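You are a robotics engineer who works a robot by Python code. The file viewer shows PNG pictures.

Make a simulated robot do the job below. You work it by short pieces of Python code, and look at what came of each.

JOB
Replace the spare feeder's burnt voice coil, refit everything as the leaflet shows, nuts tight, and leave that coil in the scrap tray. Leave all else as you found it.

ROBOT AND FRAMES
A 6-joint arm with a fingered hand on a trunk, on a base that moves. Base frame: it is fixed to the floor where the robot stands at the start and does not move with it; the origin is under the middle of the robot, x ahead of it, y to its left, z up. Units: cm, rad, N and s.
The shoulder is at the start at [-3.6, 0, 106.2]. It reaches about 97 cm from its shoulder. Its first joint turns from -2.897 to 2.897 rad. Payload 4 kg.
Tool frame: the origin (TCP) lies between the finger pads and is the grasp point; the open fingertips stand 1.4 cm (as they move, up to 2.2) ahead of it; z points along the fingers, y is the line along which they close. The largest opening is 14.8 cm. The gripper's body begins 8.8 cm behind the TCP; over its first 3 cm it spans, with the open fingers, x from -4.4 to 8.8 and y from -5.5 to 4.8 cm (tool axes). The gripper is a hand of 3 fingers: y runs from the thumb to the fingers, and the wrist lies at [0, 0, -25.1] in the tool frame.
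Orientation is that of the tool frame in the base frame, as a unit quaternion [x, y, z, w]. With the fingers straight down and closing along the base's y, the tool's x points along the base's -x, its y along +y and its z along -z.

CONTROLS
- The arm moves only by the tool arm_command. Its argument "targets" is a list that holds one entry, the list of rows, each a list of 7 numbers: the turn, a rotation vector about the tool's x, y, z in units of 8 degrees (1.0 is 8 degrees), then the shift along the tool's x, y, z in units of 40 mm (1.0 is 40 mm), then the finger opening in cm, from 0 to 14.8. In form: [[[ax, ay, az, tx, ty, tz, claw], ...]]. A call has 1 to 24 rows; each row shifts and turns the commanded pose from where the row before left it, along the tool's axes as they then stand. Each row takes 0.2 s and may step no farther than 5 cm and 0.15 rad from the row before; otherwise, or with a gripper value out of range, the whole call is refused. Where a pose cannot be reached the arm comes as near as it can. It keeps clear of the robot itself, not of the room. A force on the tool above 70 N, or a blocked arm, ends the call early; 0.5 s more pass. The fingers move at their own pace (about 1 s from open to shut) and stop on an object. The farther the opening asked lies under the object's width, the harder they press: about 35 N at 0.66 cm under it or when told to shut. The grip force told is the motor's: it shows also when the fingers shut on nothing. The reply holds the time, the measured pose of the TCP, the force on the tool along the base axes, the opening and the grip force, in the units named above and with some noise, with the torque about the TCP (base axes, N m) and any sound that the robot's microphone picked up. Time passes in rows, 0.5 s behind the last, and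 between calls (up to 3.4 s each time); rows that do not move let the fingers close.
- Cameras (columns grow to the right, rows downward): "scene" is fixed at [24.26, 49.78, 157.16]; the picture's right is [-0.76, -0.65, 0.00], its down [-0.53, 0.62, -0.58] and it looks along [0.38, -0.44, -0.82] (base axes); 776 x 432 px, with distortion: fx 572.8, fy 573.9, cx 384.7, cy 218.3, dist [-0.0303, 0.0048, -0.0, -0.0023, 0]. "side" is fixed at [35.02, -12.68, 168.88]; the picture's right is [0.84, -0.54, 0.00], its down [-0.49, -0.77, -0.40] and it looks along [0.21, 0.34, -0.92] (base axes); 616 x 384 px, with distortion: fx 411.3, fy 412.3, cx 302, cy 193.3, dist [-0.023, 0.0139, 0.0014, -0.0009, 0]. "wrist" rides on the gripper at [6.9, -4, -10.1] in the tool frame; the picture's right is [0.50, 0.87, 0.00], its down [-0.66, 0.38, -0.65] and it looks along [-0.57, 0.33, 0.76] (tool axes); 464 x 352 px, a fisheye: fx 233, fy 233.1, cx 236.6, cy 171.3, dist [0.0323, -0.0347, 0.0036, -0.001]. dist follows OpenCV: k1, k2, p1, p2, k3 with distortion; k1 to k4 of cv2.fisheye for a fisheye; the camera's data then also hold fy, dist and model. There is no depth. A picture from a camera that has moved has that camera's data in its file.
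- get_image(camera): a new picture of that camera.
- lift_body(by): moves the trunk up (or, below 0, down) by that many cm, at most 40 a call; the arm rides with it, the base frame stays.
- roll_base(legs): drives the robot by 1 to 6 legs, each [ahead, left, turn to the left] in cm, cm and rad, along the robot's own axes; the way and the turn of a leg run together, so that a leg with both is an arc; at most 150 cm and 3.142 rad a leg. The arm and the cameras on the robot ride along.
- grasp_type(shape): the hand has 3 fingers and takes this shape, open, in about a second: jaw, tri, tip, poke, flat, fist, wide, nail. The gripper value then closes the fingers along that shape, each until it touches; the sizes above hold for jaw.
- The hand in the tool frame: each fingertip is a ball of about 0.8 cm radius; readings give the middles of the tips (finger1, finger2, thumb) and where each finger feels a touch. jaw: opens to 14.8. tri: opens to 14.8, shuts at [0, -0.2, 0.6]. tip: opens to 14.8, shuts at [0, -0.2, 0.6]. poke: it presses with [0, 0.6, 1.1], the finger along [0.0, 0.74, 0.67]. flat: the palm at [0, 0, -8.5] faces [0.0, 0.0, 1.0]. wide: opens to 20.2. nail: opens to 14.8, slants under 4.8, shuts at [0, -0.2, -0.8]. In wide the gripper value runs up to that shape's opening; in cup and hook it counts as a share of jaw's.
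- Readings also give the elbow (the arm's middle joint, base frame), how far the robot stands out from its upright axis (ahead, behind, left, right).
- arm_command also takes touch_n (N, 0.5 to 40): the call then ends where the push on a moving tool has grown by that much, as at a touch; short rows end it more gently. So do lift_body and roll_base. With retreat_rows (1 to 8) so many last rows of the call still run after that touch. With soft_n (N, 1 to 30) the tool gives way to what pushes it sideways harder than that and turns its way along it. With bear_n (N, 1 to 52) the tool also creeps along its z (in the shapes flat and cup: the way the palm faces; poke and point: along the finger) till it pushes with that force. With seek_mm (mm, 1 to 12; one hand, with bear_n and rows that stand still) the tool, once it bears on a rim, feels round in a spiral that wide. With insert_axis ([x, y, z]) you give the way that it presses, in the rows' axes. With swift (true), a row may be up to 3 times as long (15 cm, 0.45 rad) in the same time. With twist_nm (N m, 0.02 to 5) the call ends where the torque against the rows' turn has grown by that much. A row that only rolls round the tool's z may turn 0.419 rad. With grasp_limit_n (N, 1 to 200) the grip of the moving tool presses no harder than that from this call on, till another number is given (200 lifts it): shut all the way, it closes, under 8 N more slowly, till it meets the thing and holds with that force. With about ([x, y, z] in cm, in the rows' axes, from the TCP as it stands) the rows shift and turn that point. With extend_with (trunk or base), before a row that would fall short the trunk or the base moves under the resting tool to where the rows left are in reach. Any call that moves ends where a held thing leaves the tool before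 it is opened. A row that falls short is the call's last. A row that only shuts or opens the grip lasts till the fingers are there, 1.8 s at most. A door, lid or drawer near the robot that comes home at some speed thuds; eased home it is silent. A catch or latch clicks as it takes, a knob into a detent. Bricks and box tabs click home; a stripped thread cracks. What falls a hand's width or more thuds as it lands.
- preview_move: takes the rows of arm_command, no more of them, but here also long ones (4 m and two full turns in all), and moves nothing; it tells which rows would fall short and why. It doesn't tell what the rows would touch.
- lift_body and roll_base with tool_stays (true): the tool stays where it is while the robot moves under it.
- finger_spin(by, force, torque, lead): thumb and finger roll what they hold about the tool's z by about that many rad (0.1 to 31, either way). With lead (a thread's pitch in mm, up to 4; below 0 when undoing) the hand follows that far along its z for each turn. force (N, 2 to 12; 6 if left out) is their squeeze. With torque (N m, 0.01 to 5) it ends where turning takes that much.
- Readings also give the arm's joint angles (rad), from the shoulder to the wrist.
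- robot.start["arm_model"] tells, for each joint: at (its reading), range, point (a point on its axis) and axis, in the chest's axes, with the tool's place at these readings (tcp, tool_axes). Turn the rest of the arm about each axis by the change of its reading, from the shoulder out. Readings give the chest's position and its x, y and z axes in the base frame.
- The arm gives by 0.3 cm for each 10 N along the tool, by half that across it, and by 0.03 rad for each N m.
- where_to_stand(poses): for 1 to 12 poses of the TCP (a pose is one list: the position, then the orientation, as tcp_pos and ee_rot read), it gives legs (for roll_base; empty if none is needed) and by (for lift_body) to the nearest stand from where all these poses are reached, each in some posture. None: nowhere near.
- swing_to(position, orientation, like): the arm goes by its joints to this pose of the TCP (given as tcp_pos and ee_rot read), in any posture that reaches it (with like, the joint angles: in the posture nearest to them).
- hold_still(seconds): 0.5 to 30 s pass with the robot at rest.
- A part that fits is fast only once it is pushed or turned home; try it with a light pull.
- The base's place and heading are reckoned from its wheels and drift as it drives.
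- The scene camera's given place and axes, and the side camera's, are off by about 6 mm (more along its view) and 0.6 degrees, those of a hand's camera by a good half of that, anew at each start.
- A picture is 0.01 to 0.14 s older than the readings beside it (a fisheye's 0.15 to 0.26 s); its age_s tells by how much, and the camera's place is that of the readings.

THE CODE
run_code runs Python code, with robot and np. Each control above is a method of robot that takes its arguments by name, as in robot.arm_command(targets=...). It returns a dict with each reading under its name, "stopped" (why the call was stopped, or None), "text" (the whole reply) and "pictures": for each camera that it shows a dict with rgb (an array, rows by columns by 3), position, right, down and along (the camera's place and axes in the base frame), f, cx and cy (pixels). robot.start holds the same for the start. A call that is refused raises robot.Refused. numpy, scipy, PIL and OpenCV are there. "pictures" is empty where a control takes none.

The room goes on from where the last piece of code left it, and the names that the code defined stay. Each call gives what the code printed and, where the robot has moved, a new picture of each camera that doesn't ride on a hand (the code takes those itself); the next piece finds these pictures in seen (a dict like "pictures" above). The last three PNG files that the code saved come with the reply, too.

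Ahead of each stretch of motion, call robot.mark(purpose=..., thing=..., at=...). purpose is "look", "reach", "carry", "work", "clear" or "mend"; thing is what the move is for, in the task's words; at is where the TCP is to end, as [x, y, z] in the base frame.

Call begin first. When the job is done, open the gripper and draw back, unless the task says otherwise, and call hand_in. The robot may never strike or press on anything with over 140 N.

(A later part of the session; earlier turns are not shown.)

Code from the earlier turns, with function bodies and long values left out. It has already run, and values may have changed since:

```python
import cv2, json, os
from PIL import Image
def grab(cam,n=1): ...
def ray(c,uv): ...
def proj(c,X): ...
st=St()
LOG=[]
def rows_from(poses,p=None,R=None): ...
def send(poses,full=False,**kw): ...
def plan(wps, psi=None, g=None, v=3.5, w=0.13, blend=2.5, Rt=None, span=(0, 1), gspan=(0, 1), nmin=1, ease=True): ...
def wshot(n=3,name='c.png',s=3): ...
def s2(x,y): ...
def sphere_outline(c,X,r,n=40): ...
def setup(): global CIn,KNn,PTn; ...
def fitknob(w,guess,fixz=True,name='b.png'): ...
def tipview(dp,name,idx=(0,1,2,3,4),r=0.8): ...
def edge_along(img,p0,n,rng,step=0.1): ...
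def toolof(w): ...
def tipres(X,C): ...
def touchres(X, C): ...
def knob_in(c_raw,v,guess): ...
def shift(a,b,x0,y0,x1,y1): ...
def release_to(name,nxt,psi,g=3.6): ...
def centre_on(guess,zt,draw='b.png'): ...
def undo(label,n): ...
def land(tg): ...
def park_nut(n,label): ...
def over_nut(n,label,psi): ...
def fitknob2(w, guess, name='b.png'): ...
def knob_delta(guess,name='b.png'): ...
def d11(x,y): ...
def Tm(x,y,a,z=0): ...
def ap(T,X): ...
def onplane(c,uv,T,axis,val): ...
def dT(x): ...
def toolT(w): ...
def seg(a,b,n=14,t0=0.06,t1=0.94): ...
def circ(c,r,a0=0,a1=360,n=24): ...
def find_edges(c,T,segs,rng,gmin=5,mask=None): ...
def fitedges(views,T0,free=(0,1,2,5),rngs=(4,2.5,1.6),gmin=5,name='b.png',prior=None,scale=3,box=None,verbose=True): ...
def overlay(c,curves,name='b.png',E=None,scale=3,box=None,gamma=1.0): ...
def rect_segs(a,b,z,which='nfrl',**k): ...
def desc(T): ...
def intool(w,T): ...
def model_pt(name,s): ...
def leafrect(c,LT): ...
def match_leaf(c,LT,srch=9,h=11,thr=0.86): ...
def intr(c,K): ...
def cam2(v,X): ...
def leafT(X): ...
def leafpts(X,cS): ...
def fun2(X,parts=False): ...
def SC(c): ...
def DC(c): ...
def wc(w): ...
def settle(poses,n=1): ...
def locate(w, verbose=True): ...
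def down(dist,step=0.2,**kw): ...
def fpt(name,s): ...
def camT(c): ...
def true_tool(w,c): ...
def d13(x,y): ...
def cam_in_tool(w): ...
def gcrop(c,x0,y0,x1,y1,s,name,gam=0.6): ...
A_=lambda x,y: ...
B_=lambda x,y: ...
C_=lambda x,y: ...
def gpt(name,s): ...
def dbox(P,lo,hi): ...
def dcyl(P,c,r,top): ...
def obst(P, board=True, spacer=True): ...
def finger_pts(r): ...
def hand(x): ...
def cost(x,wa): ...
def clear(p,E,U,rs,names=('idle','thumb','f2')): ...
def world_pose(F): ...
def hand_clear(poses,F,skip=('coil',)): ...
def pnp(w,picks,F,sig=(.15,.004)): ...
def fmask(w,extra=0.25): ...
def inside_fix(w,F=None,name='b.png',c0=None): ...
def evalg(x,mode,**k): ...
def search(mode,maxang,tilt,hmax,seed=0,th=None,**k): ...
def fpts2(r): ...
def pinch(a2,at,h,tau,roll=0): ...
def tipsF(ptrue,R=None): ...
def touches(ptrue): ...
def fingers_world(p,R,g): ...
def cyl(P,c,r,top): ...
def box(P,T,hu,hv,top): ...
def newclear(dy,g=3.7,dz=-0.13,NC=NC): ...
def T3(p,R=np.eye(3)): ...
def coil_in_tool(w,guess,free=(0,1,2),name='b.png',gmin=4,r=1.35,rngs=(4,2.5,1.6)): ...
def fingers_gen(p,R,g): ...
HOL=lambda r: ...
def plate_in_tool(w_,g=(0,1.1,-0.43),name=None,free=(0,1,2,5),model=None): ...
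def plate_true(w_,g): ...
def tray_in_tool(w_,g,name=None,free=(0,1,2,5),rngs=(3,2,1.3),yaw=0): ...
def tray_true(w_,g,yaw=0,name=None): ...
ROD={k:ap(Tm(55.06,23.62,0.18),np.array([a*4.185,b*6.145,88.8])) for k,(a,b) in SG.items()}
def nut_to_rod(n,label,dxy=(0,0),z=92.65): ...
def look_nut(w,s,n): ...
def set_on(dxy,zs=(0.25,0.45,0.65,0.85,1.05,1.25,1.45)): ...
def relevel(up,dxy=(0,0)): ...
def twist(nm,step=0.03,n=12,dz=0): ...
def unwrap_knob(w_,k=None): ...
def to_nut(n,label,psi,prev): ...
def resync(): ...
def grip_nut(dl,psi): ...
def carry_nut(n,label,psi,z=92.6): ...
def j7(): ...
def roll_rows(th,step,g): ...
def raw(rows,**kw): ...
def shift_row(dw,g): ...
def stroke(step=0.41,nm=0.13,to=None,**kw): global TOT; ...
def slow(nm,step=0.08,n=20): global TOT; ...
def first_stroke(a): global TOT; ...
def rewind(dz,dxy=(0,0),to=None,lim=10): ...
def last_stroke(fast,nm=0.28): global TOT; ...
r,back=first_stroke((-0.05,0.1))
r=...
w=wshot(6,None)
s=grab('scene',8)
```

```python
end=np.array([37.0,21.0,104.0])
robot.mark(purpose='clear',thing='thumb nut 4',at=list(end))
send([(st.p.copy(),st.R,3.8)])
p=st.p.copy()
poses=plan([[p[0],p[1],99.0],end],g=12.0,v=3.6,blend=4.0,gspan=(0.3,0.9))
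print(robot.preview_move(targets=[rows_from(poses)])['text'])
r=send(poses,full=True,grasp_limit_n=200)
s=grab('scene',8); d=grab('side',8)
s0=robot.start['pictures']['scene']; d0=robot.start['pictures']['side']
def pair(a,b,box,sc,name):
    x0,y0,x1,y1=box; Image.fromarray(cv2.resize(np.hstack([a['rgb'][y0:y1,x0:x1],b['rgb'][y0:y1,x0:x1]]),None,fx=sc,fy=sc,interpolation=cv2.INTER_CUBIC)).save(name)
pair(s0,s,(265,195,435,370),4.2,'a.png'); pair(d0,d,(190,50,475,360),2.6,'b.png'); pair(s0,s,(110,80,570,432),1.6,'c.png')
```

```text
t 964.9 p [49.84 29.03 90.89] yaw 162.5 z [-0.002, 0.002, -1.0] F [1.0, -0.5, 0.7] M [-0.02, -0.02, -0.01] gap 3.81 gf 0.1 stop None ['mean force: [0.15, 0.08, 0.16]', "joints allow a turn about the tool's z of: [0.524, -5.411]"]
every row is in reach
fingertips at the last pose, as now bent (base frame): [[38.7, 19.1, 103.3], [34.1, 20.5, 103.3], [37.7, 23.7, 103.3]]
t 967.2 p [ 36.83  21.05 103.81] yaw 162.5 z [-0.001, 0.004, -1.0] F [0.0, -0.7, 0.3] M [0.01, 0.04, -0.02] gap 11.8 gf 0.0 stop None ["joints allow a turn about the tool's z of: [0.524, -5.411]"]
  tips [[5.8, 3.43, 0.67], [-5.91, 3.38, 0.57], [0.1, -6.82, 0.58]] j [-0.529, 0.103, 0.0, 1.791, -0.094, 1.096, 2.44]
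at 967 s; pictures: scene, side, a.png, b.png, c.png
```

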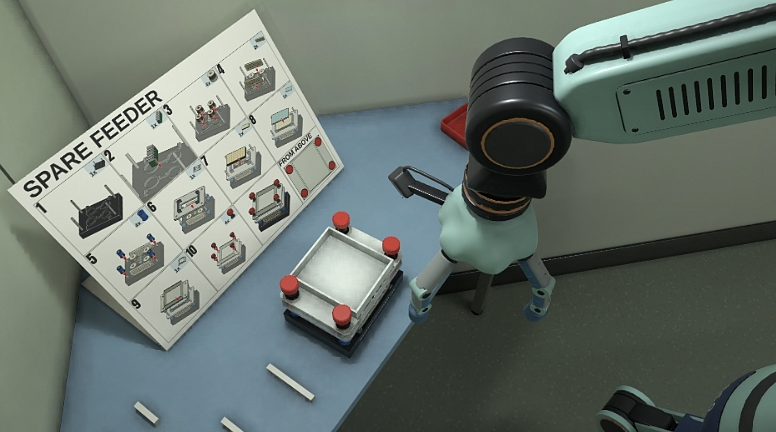

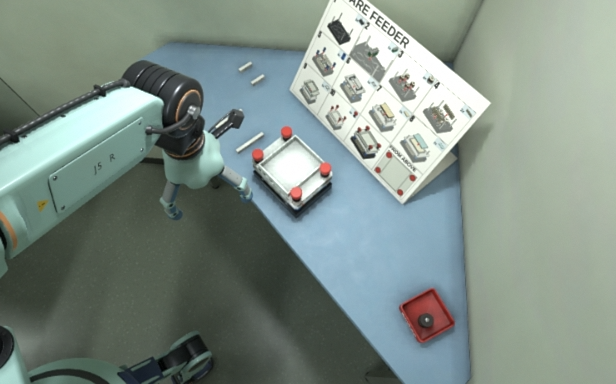

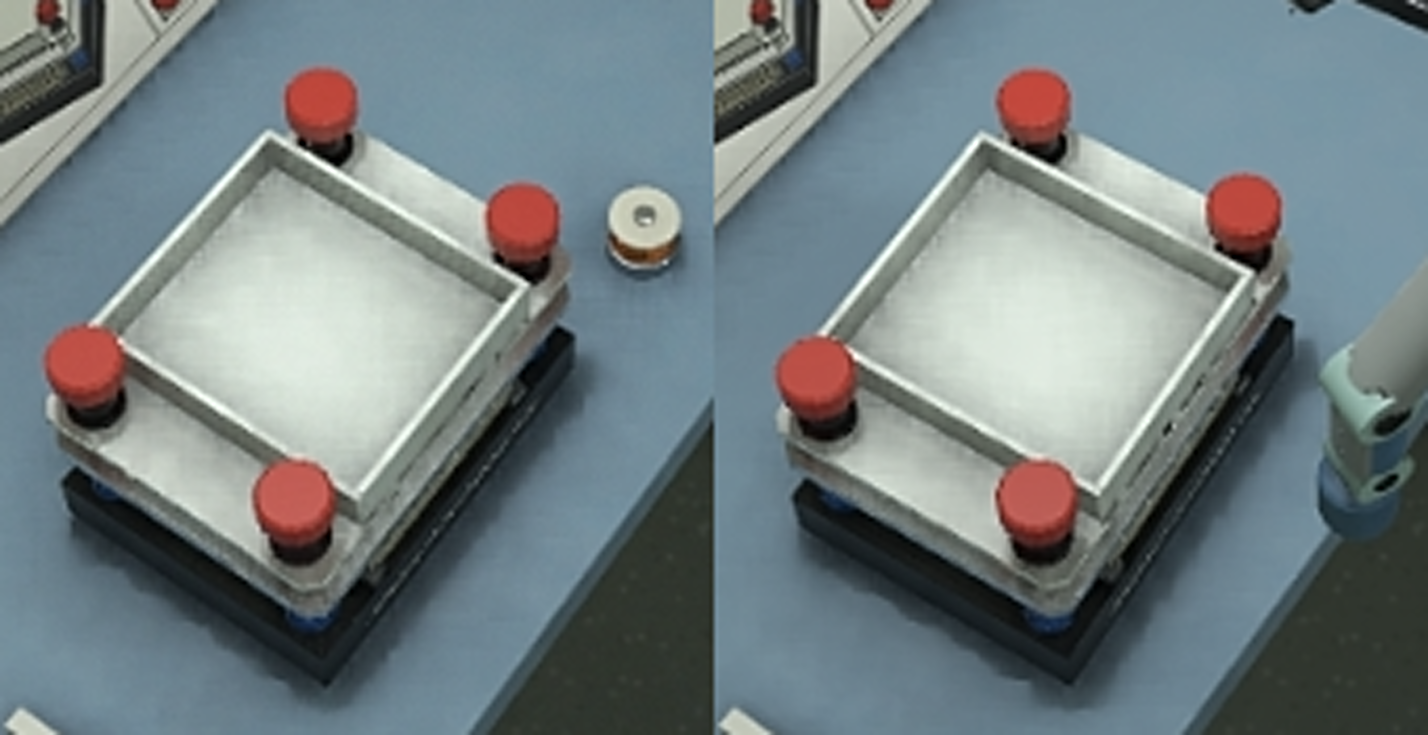

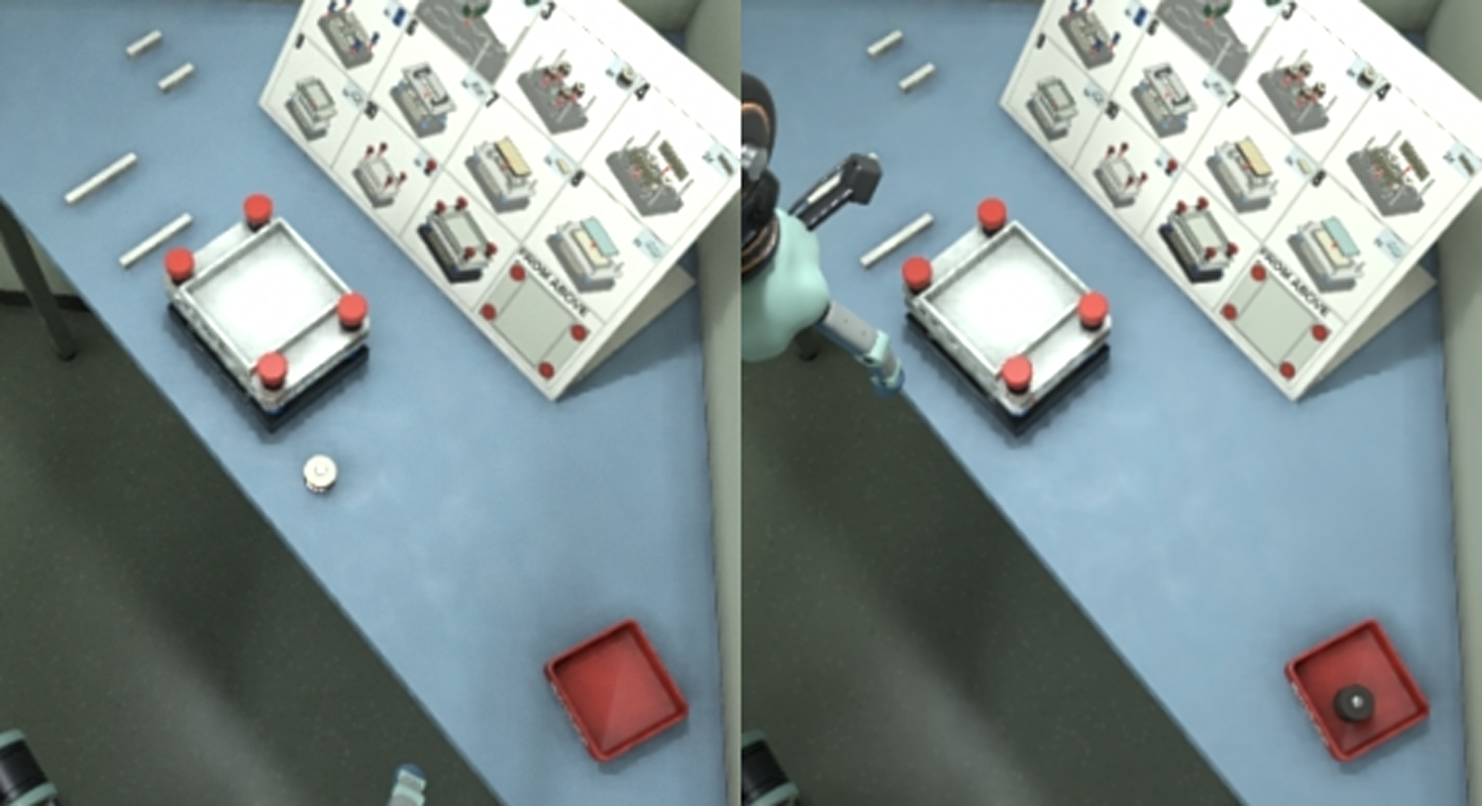

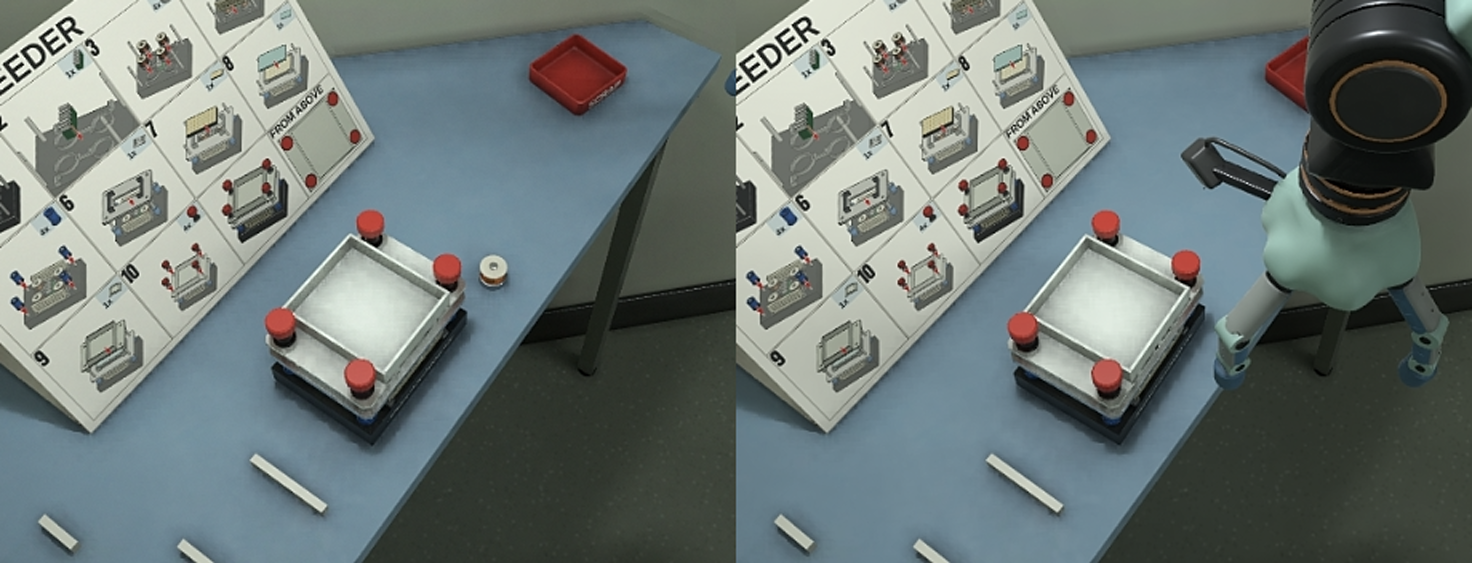

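```python
def redc(c,guess):
    im=c['rgb'].astype(float); u=proj(c,guess); x,y=u.astype(int); R_=16 if im.shape[1]>700 else 11
    sub=im[y-R_:y+R_+1,x-R_:x+R_+1]; m=np.clip(((sub[...,0]-sub[...,1])/(sub[...,0]+20)-0.15)/0.2,0,1)
    yy,xx=np.mgrid[y-R_:y+R_+1,x-R_:x+R_+1]; return np.array([(m*xx).sum(),(m*yy).sum()])/m.sum()
def tri2(cs,us):
    A=np.zeros((3,3)); b=np.zeros(3)
    for c,u in zip(cs,us):
        d_=np.ravel(ray(c,u)); d_/=np.linalg.norm(d_); M_=np.eye(3)-np.outer(d_,d_); A+=M_; b+=M_@np.array(c['position'],float)
    return np.linalg.solve(A,b)
for nm,(a,b) in (('start',(s0,d0)),('now',(s,d))):
    a=dict(a); b=dict(b)
    for q in (a,b): q.setdefault('f32',q['rgb'].astype(np.float32))
    ca,cb=SC(a),DC(b); out={}
    for k,v in ROD.items():
        g=np.array([v[0],v[1],90.4])
        for it in range(2): g=tri2([ca,cb],[redc(ca,g),redc(cb,g)])
        out[k]=np.round(g,2).tolist()
    print(nm,out)
print([l for l in LOG[-60:] if any(k in l['text'].lower() for k in ('crack','thud','sound'))])
```

```text
start {'NR': [51.92, 17.24, 90.2], 'FR': [60.22, 18.23, 90.24], 'FL': [58.79, 30.44, 90.29], 'NL': [50.5, 29.46, 90.27]}
now {'NR': [52.01, 16.79, 90.17], 'FR': [60.23, 18.27, 90.23], 'FL': [58.06, 30.37, 90.23], 'NL': [49.84, 28.89, 90.26]}
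[]
at 967 s; pictures: none, as the robot has not moved
```

Request:
hand_in()

```text
Handed in.
```

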